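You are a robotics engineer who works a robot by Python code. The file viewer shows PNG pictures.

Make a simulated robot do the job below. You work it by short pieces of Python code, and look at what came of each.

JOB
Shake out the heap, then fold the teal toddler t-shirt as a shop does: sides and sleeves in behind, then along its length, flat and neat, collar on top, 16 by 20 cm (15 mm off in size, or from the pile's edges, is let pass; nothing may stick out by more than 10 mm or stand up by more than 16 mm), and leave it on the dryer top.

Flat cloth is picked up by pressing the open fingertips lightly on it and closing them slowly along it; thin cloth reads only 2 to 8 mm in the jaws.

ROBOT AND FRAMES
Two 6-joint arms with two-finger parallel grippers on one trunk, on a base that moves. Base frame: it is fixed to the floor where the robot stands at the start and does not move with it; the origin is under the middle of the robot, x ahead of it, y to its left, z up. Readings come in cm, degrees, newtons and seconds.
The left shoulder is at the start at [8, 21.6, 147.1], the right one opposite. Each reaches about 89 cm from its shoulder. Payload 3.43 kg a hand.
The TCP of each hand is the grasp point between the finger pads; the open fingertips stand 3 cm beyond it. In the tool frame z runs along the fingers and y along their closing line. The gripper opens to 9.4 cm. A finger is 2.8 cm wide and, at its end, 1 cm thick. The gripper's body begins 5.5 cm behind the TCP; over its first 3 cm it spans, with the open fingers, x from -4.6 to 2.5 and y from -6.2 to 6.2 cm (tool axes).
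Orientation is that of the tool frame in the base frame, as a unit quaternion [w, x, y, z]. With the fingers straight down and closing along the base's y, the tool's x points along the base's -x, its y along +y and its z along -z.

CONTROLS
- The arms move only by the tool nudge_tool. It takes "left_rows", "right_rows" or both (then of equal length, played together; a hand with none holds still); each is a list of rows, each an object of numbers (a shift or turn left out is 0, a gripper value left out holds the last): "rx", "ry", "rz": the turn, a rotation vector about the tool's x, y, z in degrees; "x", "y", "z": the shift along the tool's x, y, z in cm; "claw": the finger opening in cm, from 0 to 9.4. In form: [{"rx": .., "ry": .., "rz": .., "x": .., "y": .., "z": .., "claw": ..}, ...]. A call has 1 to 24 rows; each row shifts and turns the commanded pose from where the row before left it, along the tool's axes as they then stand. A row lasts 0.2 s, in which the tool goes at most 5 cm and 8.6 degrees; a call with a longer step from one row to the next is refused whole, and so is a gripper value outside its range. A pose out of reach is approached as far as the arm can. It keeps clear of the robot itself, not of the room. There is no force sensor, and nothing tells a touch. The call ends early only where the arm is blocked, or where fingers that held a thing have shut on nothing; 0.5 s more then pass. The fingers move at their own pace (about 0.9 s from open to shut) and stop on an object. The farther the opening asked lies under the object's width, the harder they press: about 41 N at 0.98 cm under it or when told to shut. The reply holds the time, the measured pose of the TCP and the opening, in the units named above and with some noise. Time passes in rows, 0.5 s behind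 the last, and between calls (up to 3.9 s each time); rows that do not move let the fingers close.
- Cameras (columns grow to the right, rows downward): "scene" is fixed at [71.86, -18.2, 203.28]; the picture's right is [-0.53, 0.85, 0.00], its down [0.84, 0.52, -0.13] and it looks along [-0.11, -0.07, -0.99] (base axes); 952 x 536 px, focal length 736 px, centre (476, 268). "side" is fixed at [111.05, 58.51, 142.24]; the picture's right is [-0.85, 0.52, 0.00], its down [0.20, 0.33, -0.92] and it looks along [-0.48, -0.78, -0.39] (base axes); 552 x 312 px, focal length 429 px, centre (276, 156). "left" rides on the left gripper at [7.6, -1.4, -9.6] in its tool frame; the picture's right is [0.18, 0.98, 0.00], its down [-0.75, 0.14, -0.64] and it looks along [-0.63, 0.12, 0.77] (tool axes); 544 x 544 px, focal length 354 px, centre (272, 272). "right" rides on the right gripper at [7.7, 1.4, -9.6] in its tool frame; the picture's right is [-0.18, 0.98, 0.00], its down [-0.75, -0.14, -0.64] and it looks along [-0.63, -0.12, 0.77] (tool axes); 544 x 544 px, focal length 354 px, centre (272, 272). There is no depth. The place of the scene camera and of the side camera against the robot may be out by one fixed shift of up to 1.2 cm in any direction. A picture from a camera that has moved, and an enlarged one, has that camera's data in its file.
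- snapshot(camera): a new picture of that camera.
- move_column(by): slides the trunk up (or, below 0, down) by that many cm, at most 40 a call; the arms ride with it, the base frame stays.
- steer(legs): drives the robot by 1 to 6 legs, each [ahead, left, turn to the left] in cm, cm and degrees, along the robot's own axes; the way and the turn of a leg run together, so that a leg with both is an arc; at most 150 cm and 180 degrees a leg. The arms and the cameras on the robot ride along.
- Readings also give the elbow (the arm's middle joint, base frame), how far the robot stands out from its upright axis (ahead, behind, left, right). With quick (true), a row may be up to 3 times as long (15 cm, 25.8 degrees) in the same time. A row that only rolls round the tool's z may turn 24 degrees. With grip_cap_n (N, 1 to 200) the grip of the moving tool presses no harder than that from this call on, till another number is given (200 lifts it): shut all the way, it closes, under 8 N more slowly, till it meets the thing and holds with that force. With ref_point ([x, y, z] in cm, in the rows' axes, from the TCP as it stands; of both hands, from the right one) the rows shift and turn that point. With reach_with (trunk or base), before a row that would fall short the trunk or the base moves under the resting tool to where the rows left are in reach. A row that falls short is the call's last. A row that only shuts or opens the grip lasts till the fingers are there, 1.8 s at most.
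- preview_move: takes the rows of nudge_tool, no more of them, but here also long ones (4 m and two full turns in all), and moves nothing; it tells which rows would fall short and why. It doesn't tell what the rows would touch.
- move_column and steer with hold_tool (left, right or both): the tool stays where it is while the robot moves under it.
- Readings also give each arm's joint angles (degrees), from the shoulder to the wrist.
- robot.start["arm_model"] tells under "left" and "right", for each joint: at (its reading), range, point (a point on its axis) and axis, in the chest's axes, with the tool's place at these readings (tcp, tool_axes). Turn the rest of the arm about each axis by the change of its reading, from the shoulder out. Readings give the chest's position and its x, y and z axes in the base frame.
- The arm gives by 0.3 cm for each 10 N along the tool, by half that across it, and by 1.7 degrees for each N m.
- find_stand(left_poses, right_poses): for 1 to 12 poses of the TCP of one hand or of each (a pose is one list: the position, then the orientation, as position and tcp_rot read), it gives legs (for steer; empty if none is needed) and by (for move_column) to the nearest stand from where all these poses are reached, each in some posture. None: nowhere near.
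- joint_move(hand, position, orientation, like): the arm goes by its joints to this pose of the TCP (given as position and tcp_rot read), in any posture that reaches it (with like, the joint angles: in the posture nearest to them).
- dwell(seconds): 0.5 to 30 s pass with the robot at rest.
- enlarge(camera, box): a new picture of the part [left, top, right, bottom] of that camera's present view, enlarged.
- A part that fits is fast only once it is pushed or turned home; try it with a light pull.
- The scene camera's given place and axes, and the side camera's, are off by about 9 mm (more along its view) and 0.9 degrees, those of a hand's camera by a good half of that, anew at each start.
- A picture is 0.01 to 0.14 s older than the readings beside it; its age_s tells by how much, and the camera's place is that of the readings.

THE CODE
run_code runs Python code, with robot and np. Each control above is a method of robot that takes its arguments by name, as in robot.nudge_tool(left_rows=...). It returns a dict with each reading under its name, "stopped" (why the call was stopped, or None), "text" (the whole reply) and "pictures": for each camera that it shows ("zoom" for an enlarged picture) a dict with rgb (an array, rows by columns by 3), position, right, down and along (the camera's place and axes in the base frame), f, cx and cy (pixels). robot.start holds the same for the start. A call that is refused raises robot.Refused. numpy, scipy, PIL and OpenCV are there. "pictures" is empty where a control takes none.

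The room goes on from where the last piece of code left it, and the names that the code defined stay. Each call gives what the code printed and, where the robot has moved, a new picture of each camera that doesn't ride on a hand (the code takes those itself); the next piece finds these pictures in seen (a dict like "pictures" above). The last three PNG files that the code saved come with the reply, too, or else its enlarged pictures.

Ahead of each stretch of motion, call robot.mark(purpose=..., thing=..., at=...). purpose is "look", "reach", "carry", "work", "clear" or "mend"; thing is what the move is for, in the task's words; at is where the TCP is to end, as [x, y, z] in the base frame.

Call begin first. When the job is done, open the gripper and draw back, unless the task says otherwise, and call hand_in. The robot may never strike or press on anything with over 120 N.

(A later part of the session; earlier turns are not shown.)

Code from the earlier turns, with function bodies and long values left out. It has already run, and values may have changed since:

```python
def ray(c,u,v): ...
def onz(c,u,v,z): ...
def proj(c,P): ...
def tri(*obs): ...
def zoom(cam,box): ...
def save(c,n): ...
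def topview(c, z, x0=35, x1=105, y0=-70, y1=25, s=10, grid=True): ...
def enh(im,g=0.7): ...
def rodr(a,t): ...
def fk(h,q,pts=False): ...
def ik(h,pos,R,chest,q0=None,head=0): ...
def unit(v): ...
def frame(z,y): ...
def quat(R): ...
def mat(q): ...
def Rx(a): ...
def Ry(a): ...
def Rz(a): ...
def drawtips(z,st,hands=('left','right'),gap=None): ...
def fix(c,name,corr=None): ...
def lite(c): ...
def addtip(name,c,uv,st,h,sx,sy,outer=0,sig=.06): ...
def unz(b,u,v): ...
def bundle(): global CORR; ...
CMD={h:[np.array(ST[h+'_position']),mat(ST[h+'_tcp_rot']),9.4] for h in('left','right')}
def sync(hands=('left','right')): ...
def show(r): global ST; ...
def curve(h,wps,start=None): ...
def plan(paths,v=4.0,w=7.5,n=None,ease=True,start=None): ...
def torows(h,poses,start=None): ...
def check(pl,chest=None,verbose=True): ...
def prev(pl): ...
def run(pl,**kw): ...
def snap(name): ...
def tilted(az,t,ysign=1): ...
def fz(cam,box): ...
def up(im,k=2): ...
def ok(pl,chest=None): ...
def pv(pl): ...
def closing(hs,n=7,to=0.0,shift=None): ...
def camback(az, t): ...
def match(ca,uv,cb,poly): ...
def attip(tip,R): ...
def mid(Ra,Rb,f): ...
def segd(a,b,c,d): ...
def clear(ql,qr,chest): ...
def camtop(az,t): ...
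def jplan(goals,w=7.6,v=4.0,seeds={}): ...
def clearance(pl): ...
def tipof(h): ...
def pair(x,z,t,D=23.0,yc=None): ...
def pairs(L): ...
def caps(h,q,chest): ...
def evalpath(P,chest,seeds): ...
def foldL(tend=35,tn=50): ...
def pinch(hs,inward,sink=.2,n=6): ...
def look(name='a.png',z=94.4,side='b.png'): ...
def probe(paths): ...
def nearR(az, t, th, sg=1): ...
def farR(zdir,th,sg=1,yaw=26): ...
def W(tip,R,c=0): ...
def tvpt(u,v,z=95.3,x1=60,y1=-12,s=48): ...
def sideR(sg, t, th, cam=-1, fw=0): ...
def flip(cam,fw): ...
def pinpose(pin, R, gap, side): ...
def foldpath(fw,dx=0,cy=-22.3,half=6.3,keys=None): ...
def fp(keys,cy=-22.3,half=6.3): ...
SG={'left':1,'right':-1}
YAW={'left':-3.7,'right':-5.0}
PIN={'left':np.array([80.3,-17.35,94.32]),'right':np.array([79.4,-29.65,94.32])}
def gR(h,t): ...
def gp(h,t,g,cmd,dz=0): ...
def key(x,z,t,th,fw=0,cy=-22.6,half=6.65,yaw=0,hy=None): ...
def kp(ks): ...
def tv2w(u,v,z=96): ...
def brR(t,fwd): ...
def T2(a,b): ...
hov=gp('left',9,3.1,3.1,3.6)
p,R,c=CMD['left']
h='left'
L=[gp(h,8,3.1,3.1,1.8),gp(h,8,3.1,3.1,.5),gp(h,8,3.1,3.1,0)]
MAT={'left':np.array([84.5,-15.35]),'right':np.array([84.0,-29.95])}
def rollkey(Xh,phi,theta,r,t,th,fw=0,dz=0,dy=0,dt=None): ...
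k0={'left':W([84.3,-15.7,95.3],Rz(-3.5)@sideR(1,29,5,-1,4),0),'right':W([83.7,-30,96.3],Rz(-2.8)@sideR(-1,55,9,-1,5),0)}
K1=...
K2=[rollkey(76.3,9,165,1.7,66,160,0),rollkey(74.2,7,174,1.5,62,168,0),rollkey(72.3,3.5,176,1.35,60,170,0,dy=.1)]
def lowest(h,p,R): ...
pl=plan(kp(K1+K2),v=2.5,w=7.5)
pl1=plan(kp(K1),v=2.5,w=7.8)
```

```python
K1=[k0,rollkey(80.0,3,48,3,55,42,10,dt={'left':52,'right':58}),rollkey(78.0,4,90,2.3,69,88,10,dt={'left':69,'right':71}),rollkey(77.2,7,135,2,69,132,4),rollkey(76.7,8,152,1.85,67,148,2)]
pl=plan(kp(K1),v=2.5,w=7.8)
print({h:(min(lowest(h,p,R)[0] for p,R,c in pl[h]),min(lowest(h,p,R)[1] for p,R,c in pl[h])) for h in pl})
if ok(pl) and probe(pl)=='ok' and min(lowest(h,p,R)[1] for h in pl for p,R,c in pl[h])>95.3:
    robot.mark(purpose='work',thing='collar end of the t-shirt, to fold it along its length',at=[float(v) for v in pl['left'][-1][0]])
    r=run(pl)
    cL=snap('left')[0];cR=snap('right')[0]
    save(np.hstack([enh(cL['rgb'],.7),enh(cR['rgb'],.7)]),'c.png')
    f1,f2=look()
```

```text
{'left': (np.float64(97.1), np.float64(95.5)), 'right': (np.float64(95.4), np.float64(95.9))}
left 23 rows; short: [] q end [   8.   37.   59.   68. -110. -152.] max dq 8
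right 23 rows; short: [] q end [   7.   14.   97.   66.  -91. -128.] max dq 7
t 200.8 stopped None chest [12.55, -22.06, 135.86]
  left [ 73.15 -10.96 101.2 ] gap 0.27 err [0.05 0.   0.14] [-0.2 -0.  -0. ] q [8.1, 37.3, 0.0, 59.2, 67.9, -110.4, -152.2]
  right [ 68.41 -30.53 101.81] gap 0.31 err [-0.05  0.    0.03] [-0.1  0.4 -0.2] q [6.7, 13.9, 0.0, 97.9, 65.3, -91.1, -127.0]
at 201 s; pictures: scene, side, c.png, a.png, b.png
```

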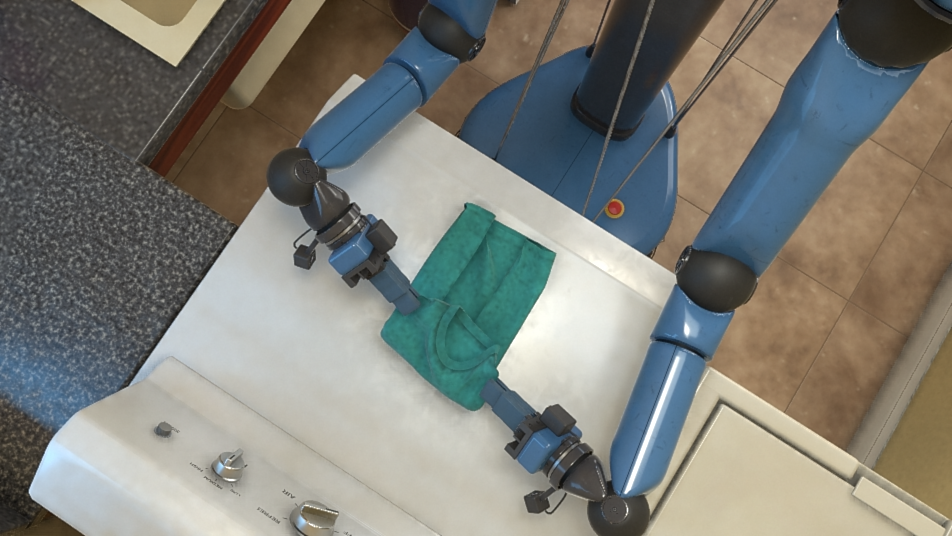

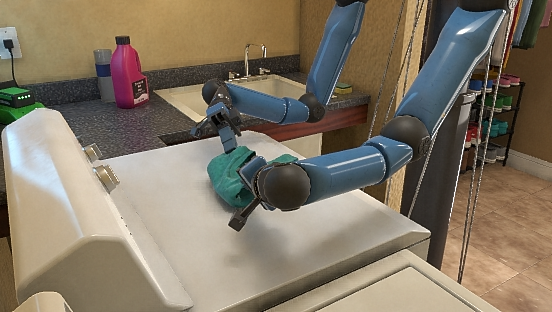

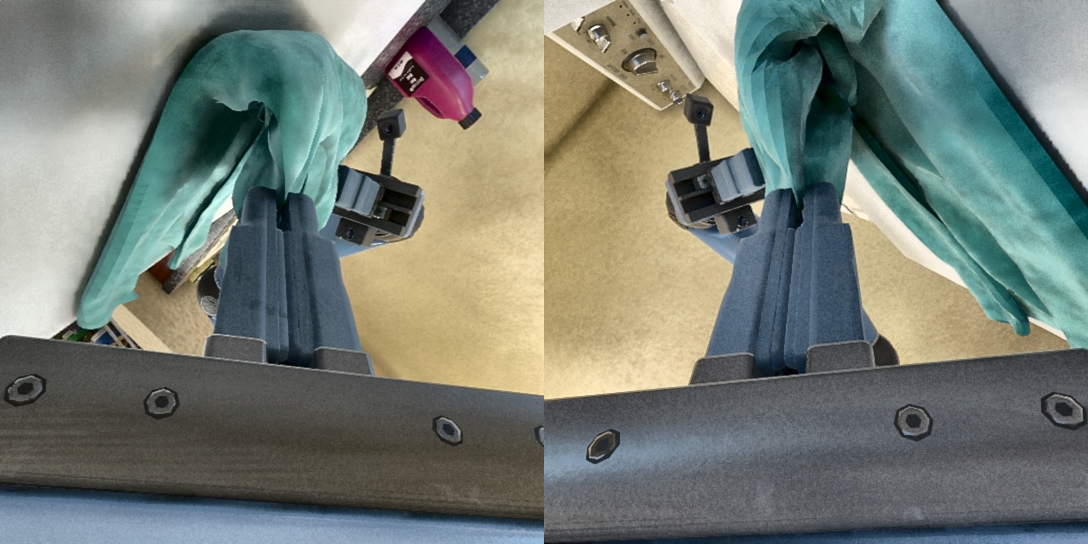

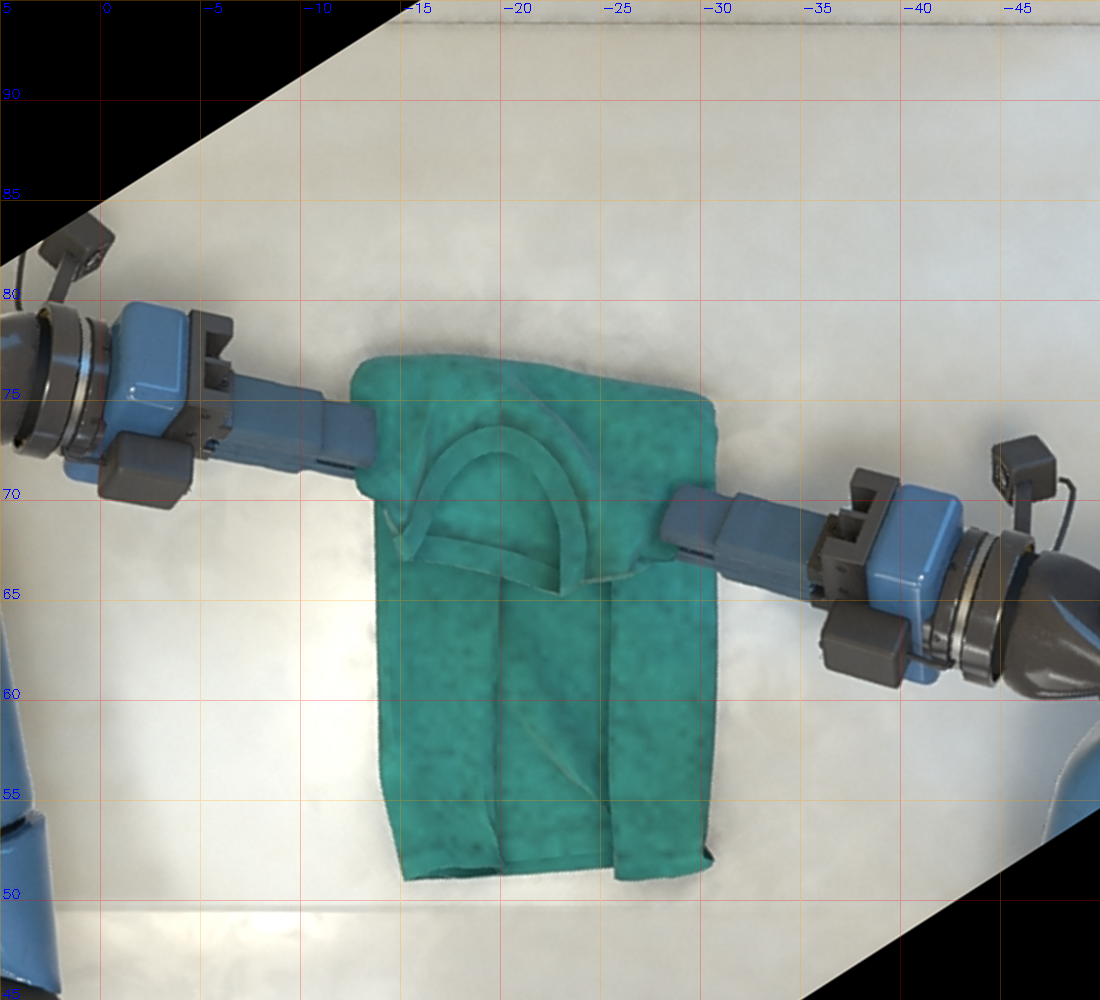

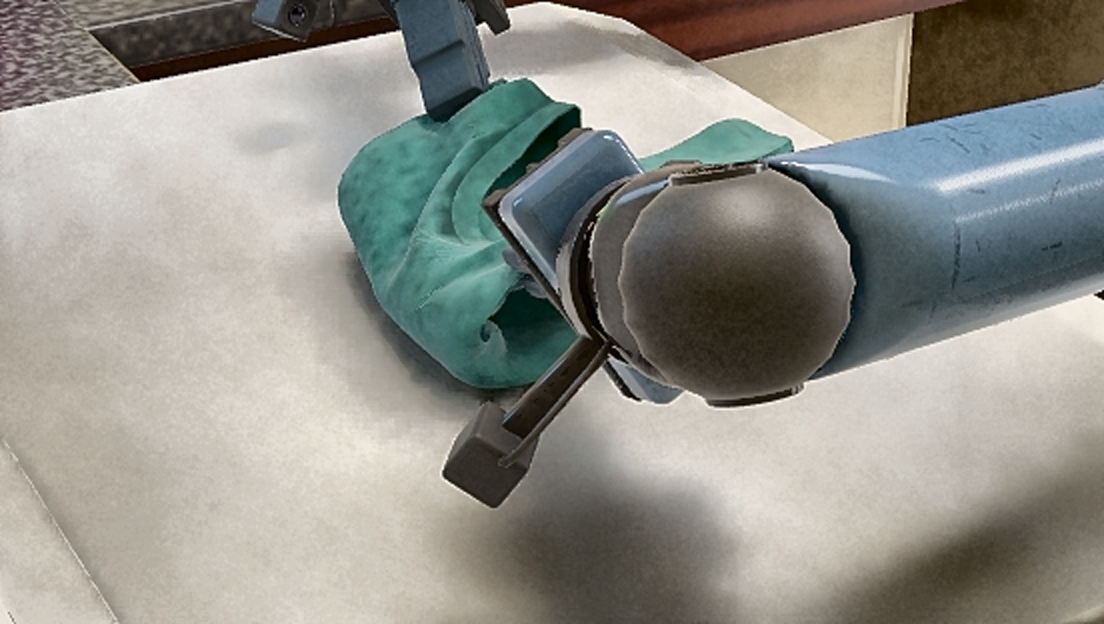

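```python
import cv2
def upright(c,scale=1.0,size=900,ctr=None,fov=50):
    # virtual camera at the same place, level, looking at ctr
    p=np.array(c['position']);a=unit(np.array(ctr)-p);rt=unit(np.cross(a,[0,0,1]));dn=np.cross(a,rt)
    f=size/2/np.tan(np.radians(fov/2));H=int(size*.6)
    u,v=np.meshgrid(np.arange(size)-size/2,np.arange(H)-H/2)
    d=a+u[...,None]/f*rt+v[...,None]/f*dn
    zc=d@np.array(c['along']);mx=(c['cx']+c['f']*(d@np.array(c['right']))/zc-.5).astype(np.float32);my=(c['cy']+c['f']*(d@np.array(c['down']))/zc-.5).astype(np.float32)
    return cv2.remap(enh(c['rgb'],.6),mx,my,cv2.INTER_CUBIC)
def peek(ctr,name='c.png'):
    a,_=fz('left',[60,0,400,340]);b,_=fz('right',[140,0,480,340])
    save(np.vstack([upright(a,ctr=ctr,fov=56),upright(b,ctr=ctr,fov=56)]),name)
peek([71,-22,97])
```

```text
at 201 s; pictures: c.png
```

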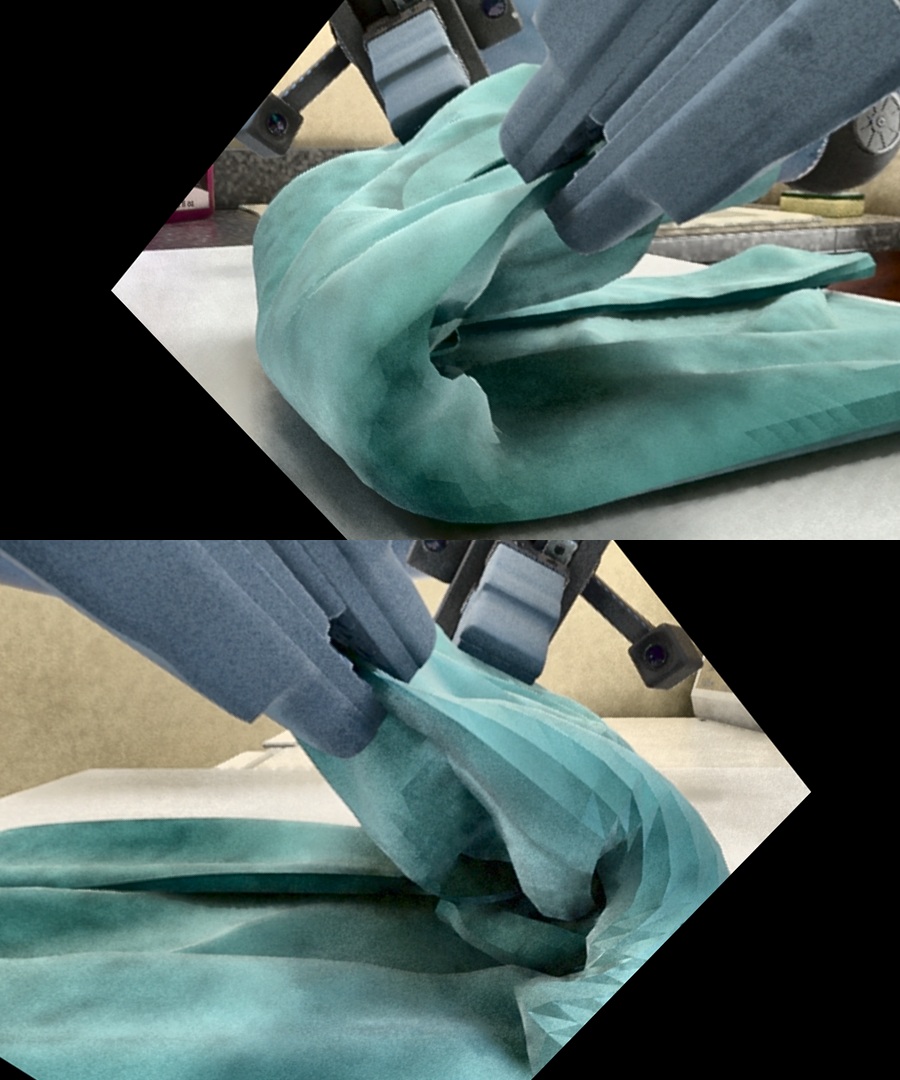

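```python
K2=[rollkey(76.0,9,167,1.65,65,162,1),rollkey(74.2,7,174,1.5,62,168,1),rollkey(72.5,3,176,1.4,60,170,0,dy=0)]
for k in K2: print({h:((k[h][0]+3*k[h][1][:,2]).round(1).tolist()) for h in k})
pl=plan(kp(K2),v=1.8,w=6)
if ok(pl) and probe(pl)=='ok':
    robot.mark(purpose='work',thing='collar end of the t-shirt, to fold it along its length',at=[float(v) for v in pl['left'][-1][0]])
    r=run(pl)
    f1,f2=look();peek([65,-22,96.5])
```

```text
{'left': [70.6, -13.2, 98.8], 'right': [66.7, -27.2, 99.2]}
{'left': [66.2, -13.1, 98.1], 'right': [63.1, -27.4, 98.3]}
{'left': [61.4, -14.1, 97.9], 'right': [60.4, -28.7, 97.9]}
left 10 rows; short: [] q end [   9.   13.   98.   65. -111. -158.] max dq 7
right 10 rows; short: [] q end [   8.    7.  106.   63. -105. -152.] max dq 4
t 203.3 stopped None chest [12.55, -22.08, 135.86]
  left [ 61.7  -11.63  99.51] gap 0.27 err [ 0.07 -0.08  0.15] [-0.1 -0.1  0.3] q [8.9, 13.3, 0.0, 98.4, 65.1, -111.1, -157.8]
  right [ 60.15 -31.38  99.47] gap 0.31 err [-0.08 -0.07  0.1 ] [-0.1 -0.1 -0.1] q [8.1, 7.1, 0.0, 106.7, 63.2, -104.8, -152.3]
at 203 s; pictures: scene, side, a.png, b.png, c.png
```

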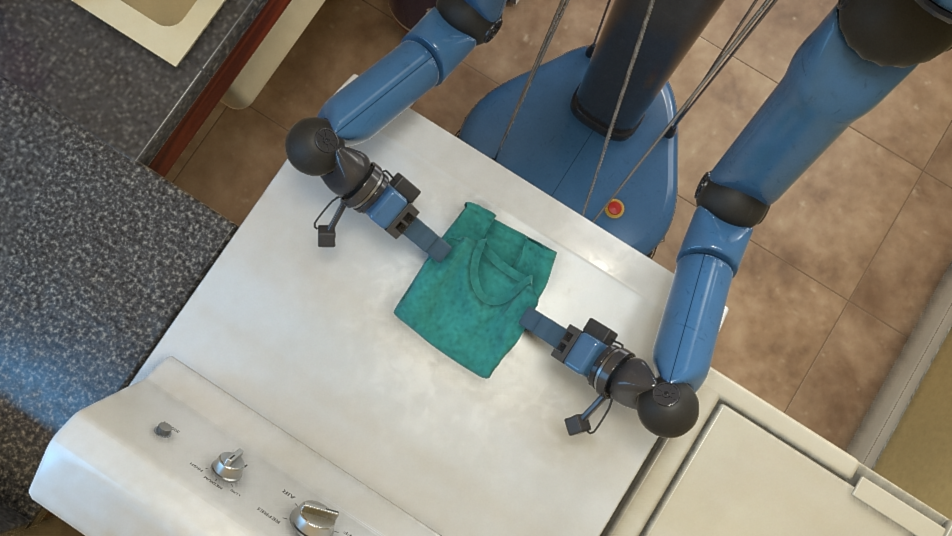

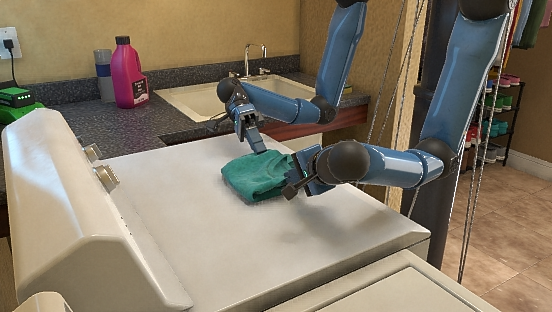

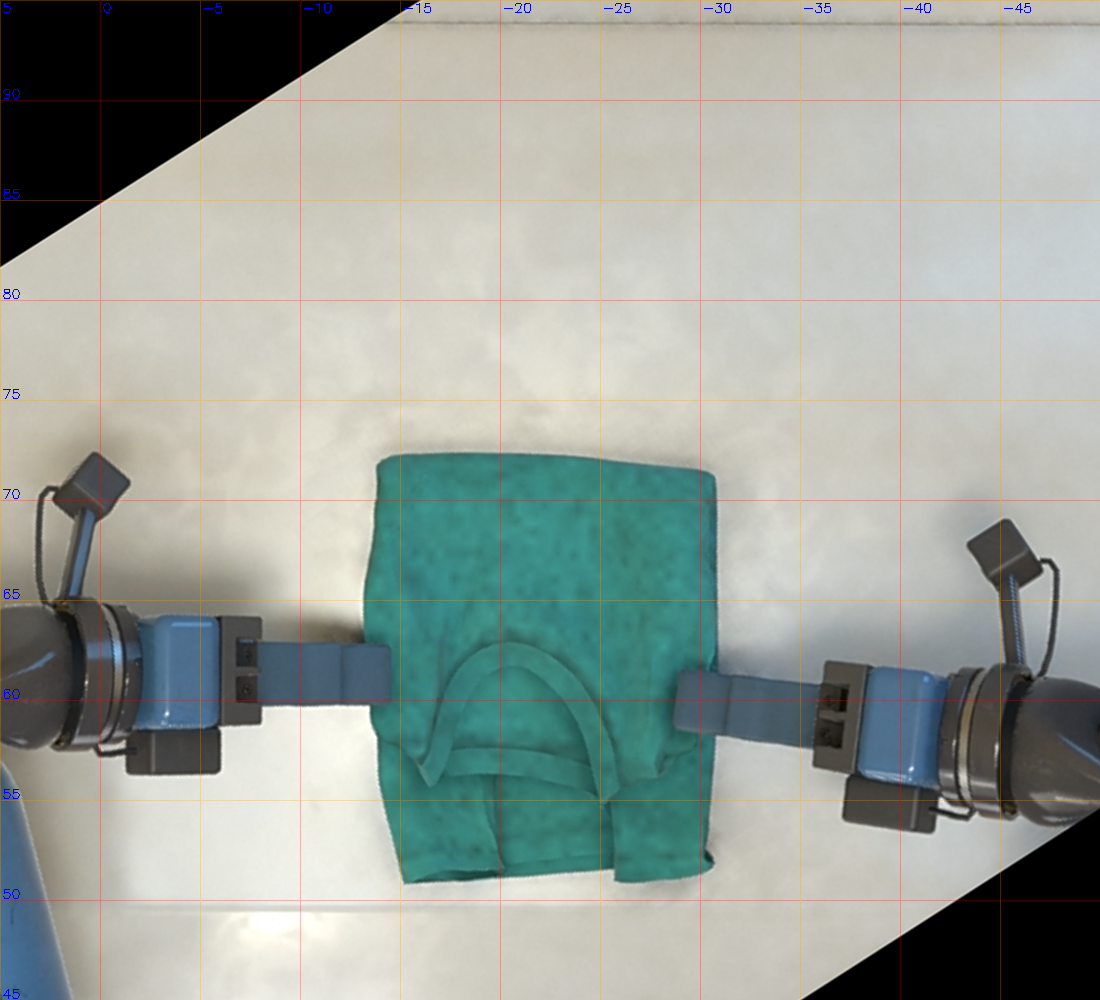

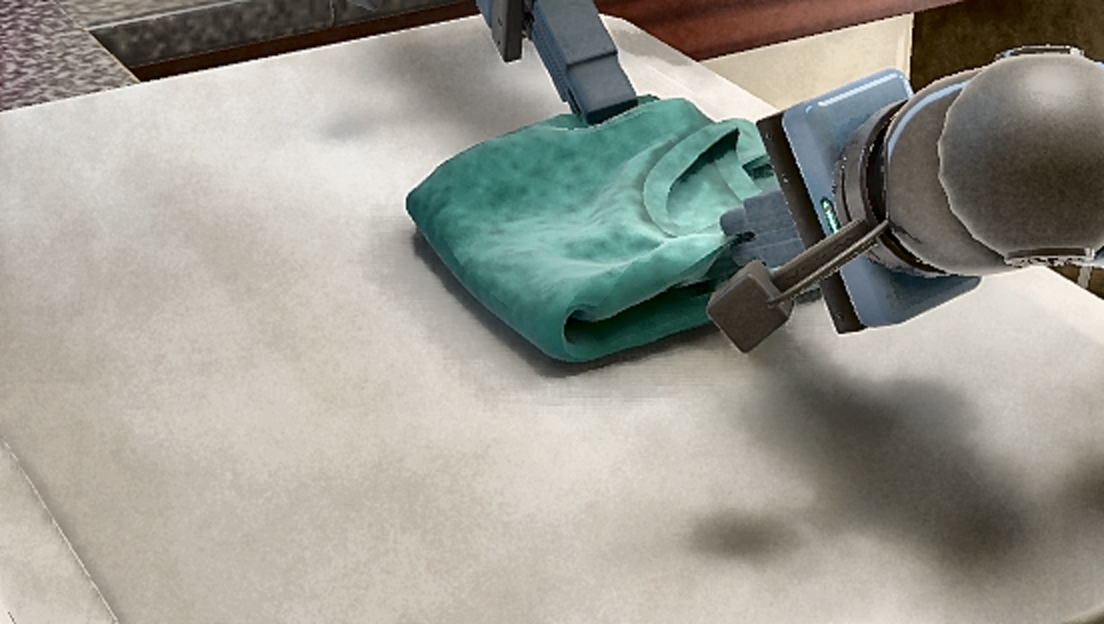

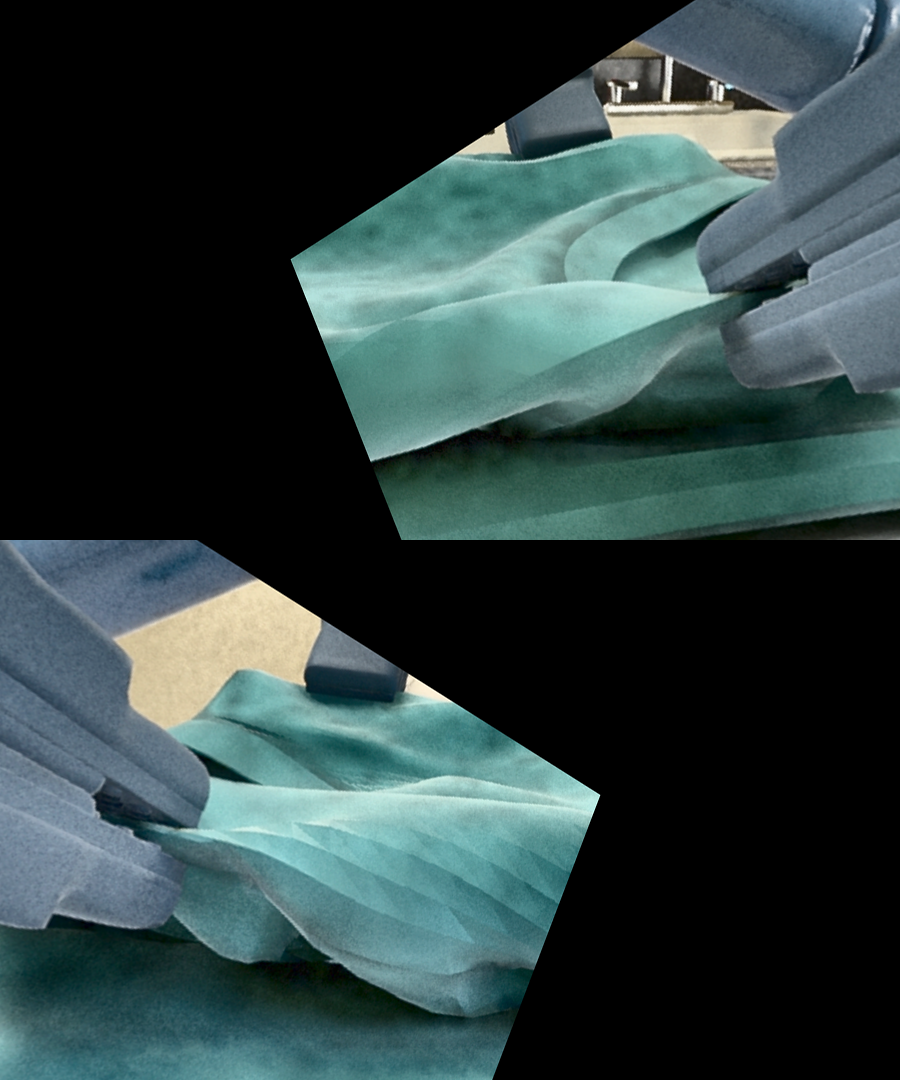

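```python
def fk2(xl,xr,yl,yr,z,t,th,yaw=None,c=0):
    yaw=np.degrees(np.arctan2(xr-xl,yl-yr)) if yaw is None else yaw
    return {'left':W([xl,yl,z],Rz(yaw)@sideR(1,t,th),c),'right':W([xr,yr,z],Rz(yaw)@sideR(-1,t,th),c)}
K3=[fk2(58.6,58.4,-14.75,-29.2,97.6,61,171),fk2(57.0,57.2,-15.05,-29.45,96.95,62,175)]
pl=plan(kp(K3),v=1.3,w=4)
print({h:(min(lowest(h,p,R)[0] for p,R,c in pl[h])) for h in pl})
if ok(pl) and probe(pl)=='ok':
    robot.mark(purpose='work',thing='collar of the t-shirt, laid on the hem',at=[float(v) for v in pl['left'][-1][0]])
    r=run(pl)
    def pile(z=96,name='a.png'):
        P=np.array([proj(seen['scene'],p) for p in [(48,-34,z),(48,-11,z),(74,-34,z),(74,-11,z)]])
        b=[int(P[:,0].min()),int(P[:,1].min()),int(P[:,0].max()),int(P[:,1].max())]
        f,s=fz('scene',b);g=dict(f);g['rgb']=enh(f['rgb'],.8);save(topview(g,z,x0=48,x1=74,y0=-34,y1=-11,s=40),name);return f
    FS=pile();FD,s=fz('side',[210,140,340,213]);save(up(enh(FD['rgb'],.7)),'b.png');peek([60,-22,96])
```

```text
{'left': np.float64(95.3), 'right': np.float64(95.3)}
left 5 rows; short: [] q end [  10.    3.  108.   66. -107. -160.] max dq 3
right 5 rows; short: [] q end [  10.    5.  106.   66. -109. -161.] max dq 4
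t 204.9 stopped None chest [12.58, -22.07, 135.86]
  left [ 57.1  -12.44  98.48] gap 0.27 err [ 0.14 -0.04  0.12] [-0.  -0.1  0.1] q [9.7, 3.5, 0.0, 108.0, 66.1, -107.3, -160.1]
  right [ 57.16 -32.1   98.41] gap 0.31 err [-0.08 -0.    0.05] [-0.1  0.4 -0.1] q [10.1, 4.5, 0.0, 106.8, 66.4, -109.1, -160.6]
at 205 s; pictures: scene, side, a.png, b.png, c.png
```

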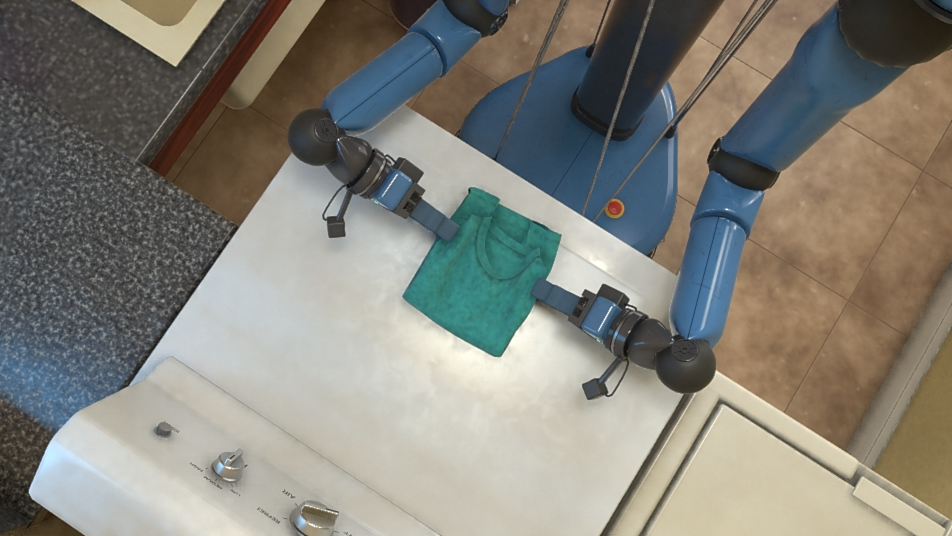

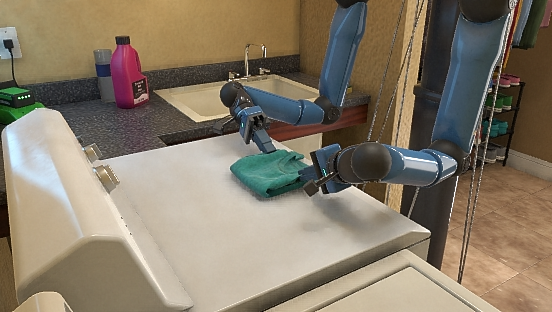

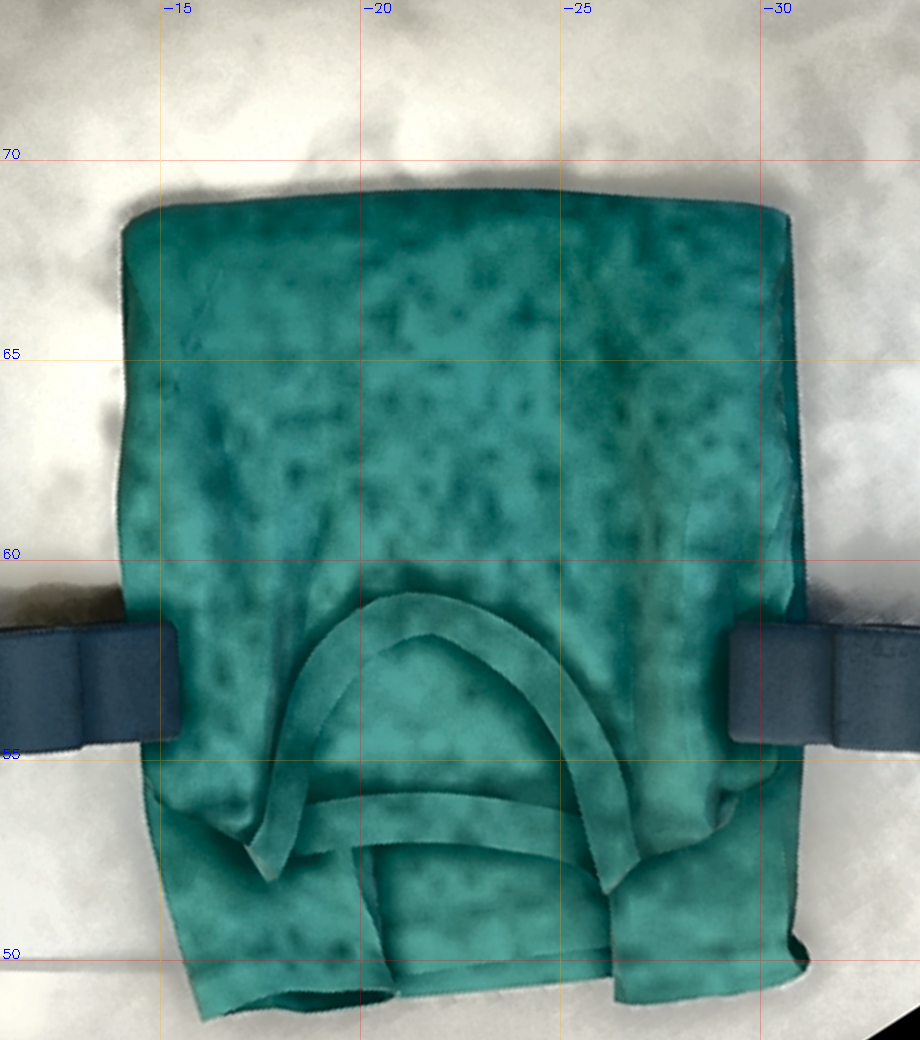

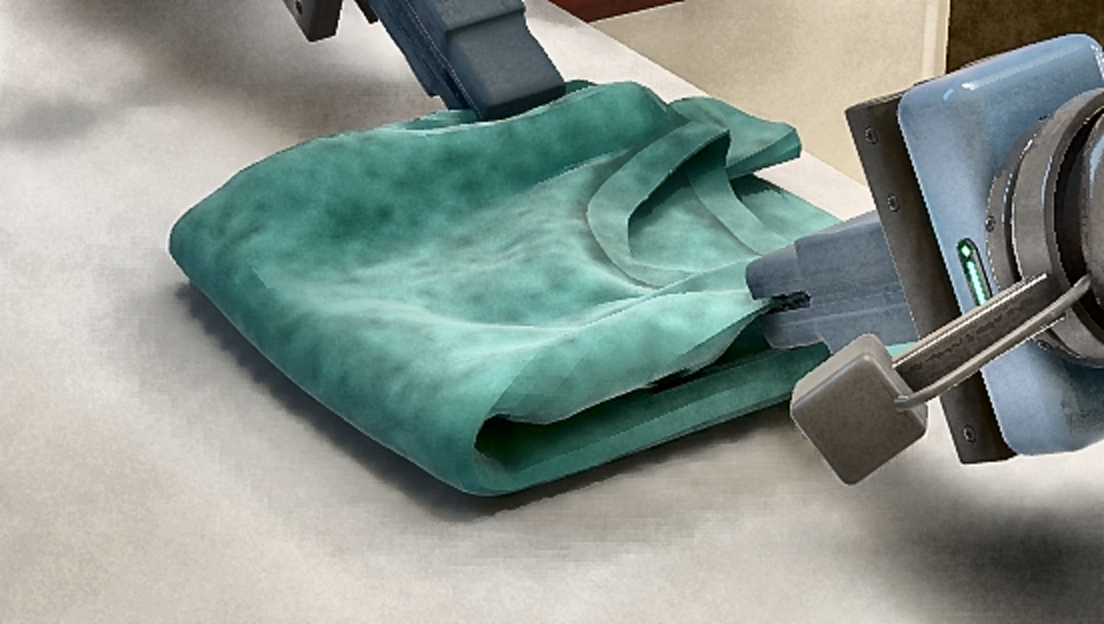

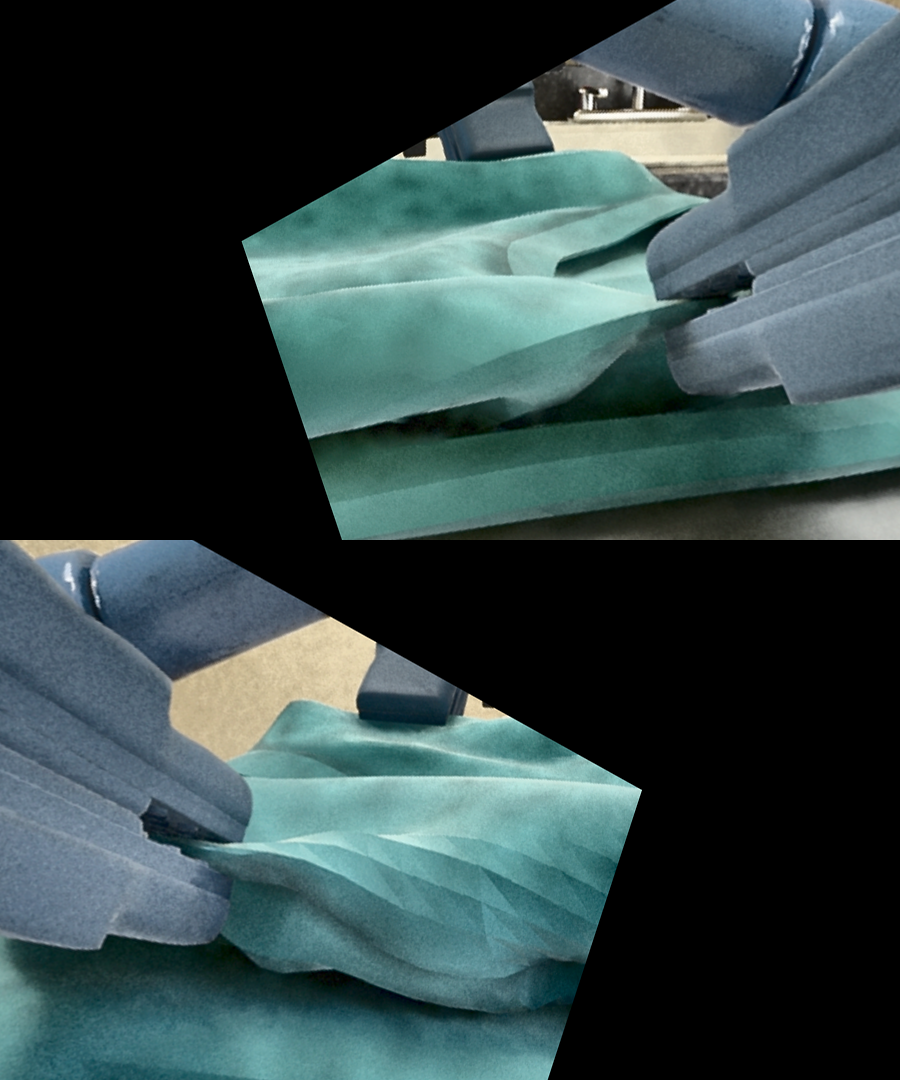

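```python
K4=[fk2(57.7,57.9,-15.05,-29.55,99.7,65,165),fk2(58.4,58.8,-15.1,-29.65,102.3,69,152),fk2(56.5,57.4,-15.3,-29.85,103.3,70,148)]
pl=plan(kp(K4),v=1.4,w=6)
if ok(pl) and probe(pl)=='ok':
    robot.mark(purpose='work',thing='collar of the t-shirt, laid on the hem',at=[float(v) for v in pl['left'][-1][0]])
    r=run(pl)
    FS=pile(95.2);FD,s=fz('side',[210,130,340,213]);save(up(enh(FD['rgb'],.7)),'b.png');peek([60,-22,98])
```

```text
left 7 rows; short: [] q end [  12.    3.  115.   76. -106. -125.] max dq 7
right 7 rows; short: [] q end [  12.    8.  108.   78. -112. -128.] max dq 6
t 206.8 stopped None chest [12.57, -22.07, 135.86]
  left [ 56.45 -12.57 104.45] gap 0.27 err [ 0.12 -0.08  0.12] [-0.2 -0.2 -0.1] q [11.7, 3.0, 0.0, 114.7, 75.8, -106.0, -125.6]
  right [ 57.48 -32.68 104.41] gap 0.31 err [-0.09 -0.02  0.08] [-0.1  0.1 -0. ] q [12.2, 8.4, 0.0, 108.2, 78.0, -112.4, -128.2]
at 207 s; pictures: scene, side, a.png, b.png, c.png
```

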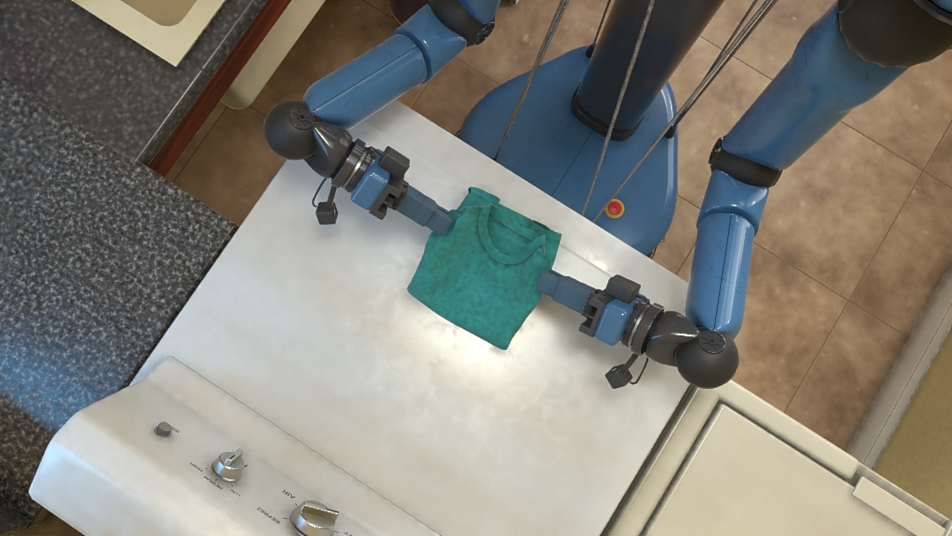

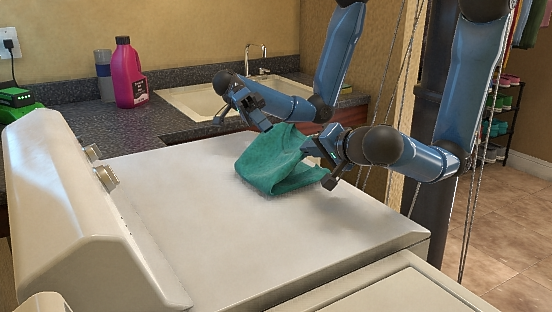

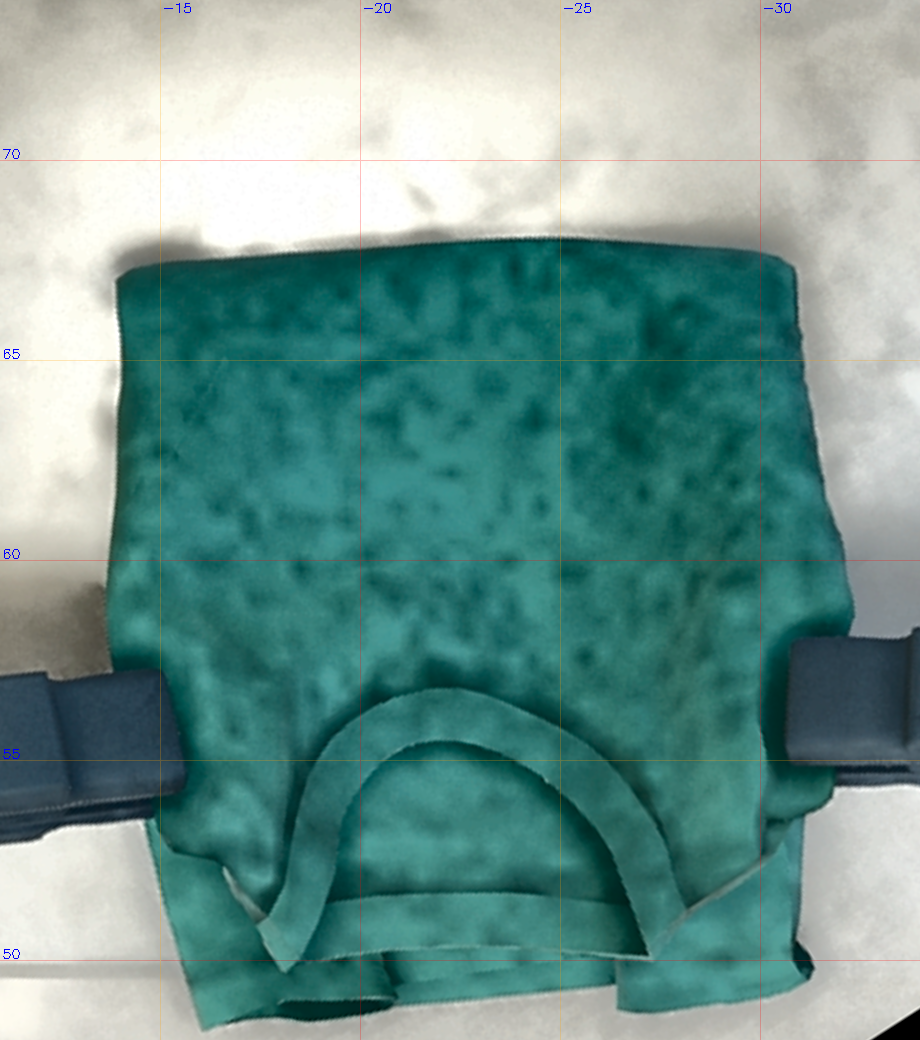

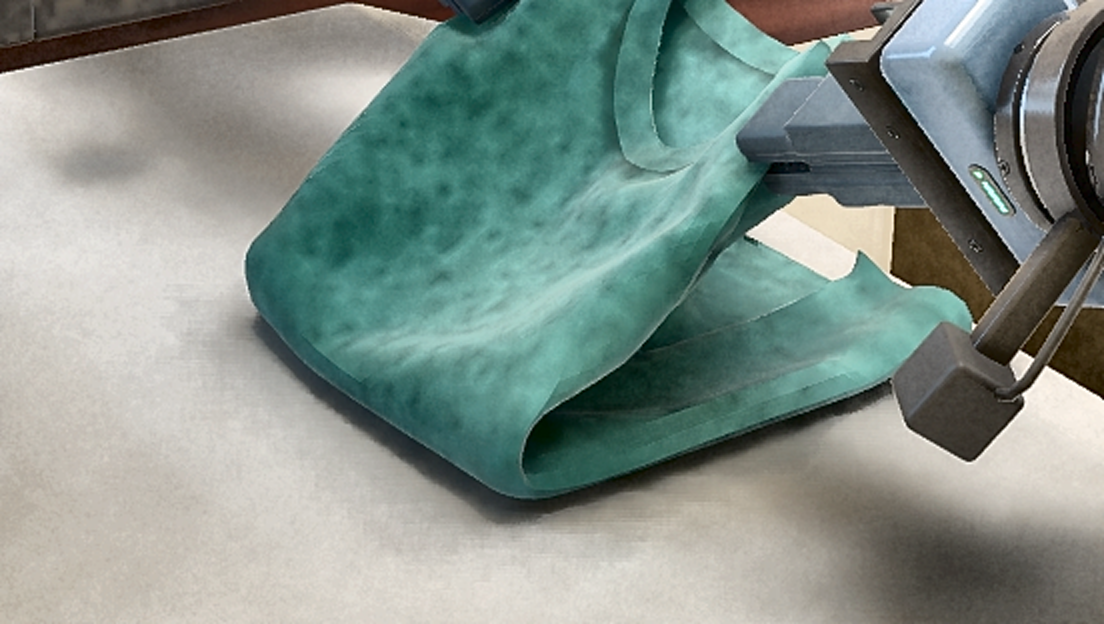

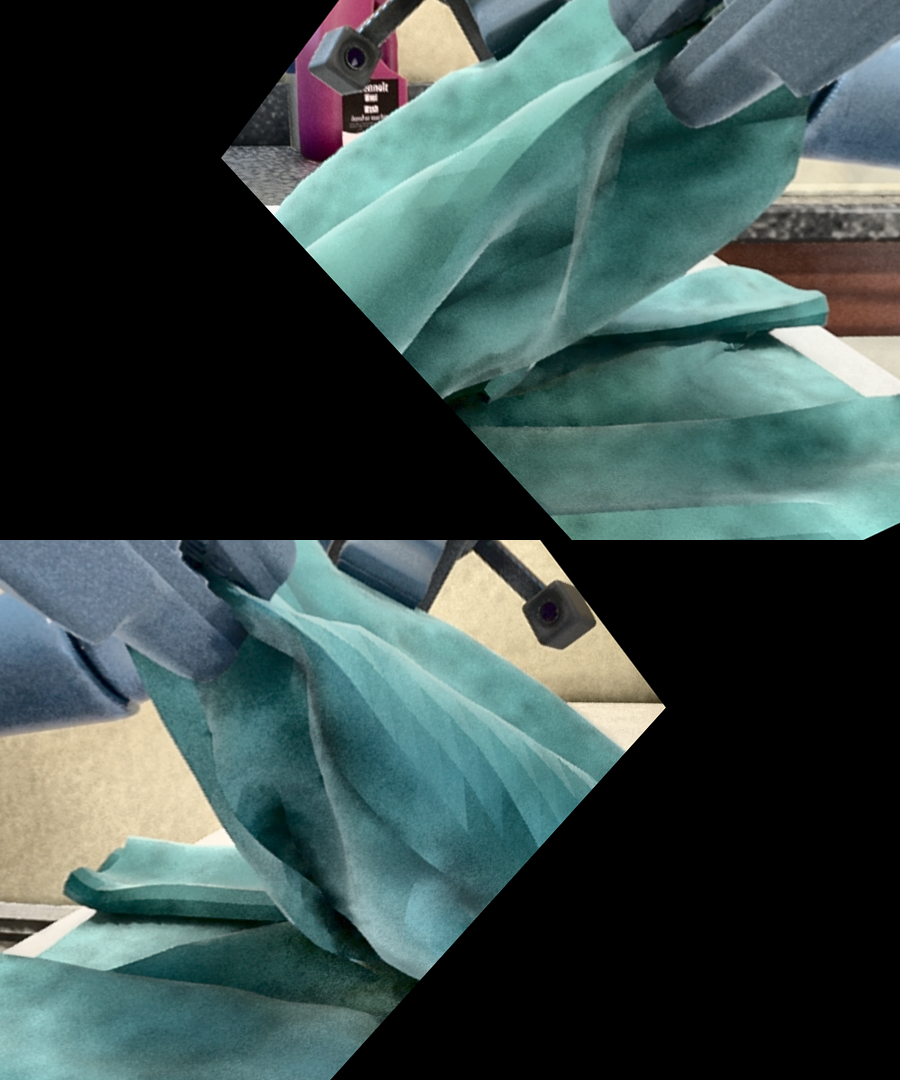

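```python
def vcam(c,ctr,fov,size=900):
    p=np.array(c['position']);a=unit(np.array(ctr)-p);rt=unit(np.cross(a,[0,0,1]));dn=np.cross(a,rt)
    return dict(position=p,along=a,right=rt,down=dn,f=size/2/np.tan(np.radians(fov/2)),cx=size/2,cy=int(size*.6)/2)
cL=snap('left')[0];cR=snap('right')[0]
VL=vcam(cL,[60,-22,98],56);VR=vcam(cR,[60,-22,98],56);print(VL['position'],VR['position'])
pL=[(808,110),(795,185),(690,275),(560,350),(490,398)]
for q in [(135,660),(175,745),(215,815),(250,875),(290,920),(330,950),(360,962)]:
    print(q,match(VR,(q[0],q[1]-540),VL,pL))
a,_=fz('left',[110,0,260,150]);b,_=fz('right',[280,0,430,150])
save(np.vstack([upright(a,ctr=[62,-21,96.5],fov=28),upright(b,ctr=[62,-23,96.5],fov=28)]),'c.png')
```

```text
[ 61.06087708  -2.056952   102.85415562] [ 63.10320624 -42.22953087 102.63833755]
(135, 660) (array([ 51.71, -21.57, 101.59]), 0.0)
(175, 745) (array([ 52.6, -21.5,  99.4]), 0.02)
(215, 815) (array([ 53.96, -22.29,  97.72]), 0.0)
(250, 875) (array([ 55.23, -23.3 ,  96.5 ]), 0.0)
(290, 920) (array([ 56.4 , -23.81,  95.57]), 0.01)
(330, 950) (array([ 57.39, -23.87,  94.89]), 0.01)
(360, 962) (array([ 58.04, -23.64,  94.54]), 0.01)
at 207 s; pictures: c.png
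```

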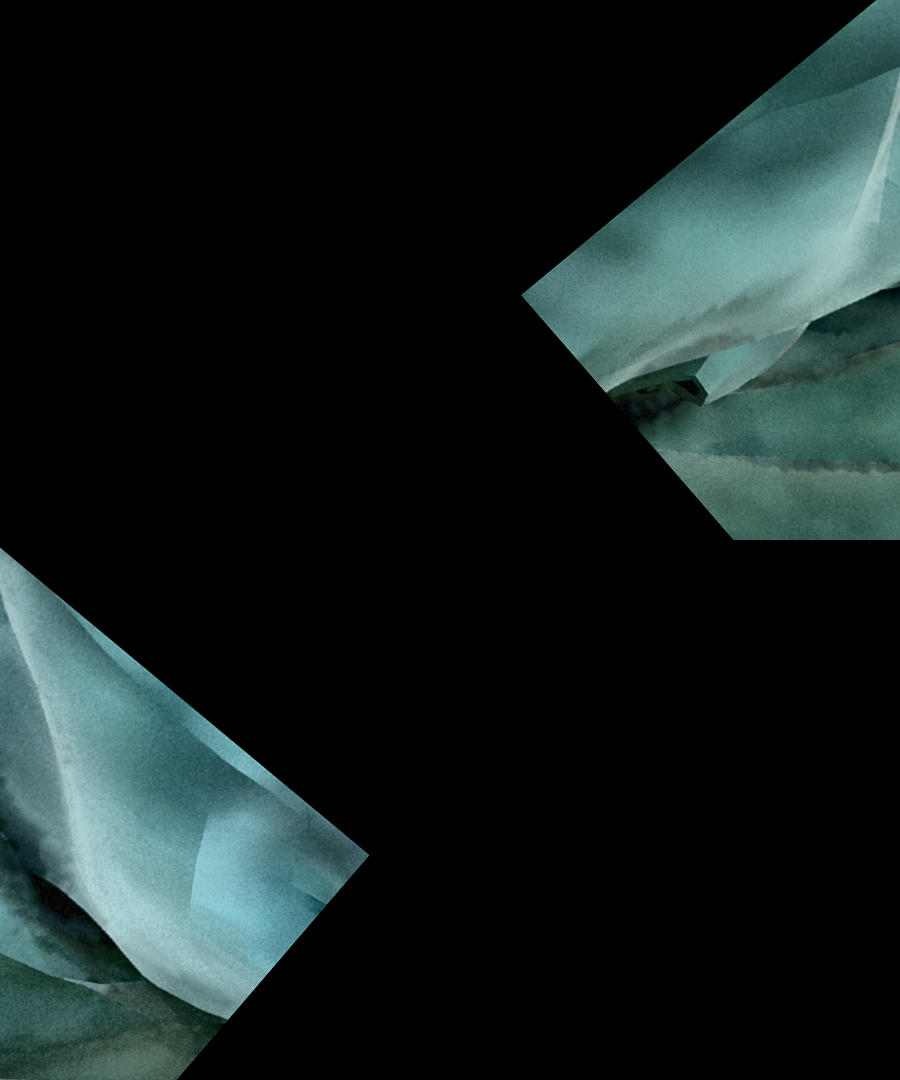

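```python
print(onz(VL,490,398,95.0).round(1),onz(VL,490,398,95.5).round(1))
K5=[fk2(55.05,55.85,-15.5,-30.0,100.1,66,163),fk2(54.3,55.0,-15.6,-30.05,96.95,62,176)]
pl=plan(kp(K5),v=1.5,w=6)
if ok(pl) and probe(pl)=='ok':
    robot.mark(purpose='work',thing='collar of the t-shirt, laid on the hem',at=[float(v) for v in pl['left'][-1][0]])
    r=run(pl)
    def pile(z=96,name='a.png',x0=46):
        P=np.array([proj(seen['scene'],p) for p in [(x0,-34,z),(x0,-11,z),(x0+26,-34,z),(x0+26,-11,z)]])
        b=[int(P[:,0].min()),int(P[:,1].min()),int(P[:,0].max()),int(P[:,1].max())]
        f,s=fz('scene',b);g=dict(f);g['rgb']=enh(f['rgb'],.8);save(topview(g,z,x0=x0,x1=x0+26,y0=-34,y1=-11,s=40),name);return f
    FS=pile(95.5);FD,s=fz('side',[215,138,345,211]);save(up(enh(FD['rgb'],.7)),'b.png');peek([58,-22,96])
```

```text
[ 59.1 -21.2  95. ] [ 59.2 -19.9  95.5]
left 6 rows; short: [] q end [  10.   -2.  114.   66. -106. -160.] max dq 7
right 6 rows; short: [] q end [  11.    2.  109.   67. -112. -163.] max dq 7
t 208.6 stopped None chest [12.56, -22.07, 135.86]
  left [ 54.32 -12.97  98.48] gap 0.27 err [ 0.15 -0.02  0.12] [ 0.   0.1 -0.1] q [9.7, -1.7, 0.0, 113.9, 65.8, -106.2, -159.3]
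  right [ 55.04 -32.71  98.41] gap 0.31 err [-0.09 -0.01  0.05] [-0.   0.4  0.1] q [11.4, 2.5, 0.0, 109.1, 67.4, -112.2, -162.6]
at 209 s; pictures: scene, side, a.png, b.png, c.png
```

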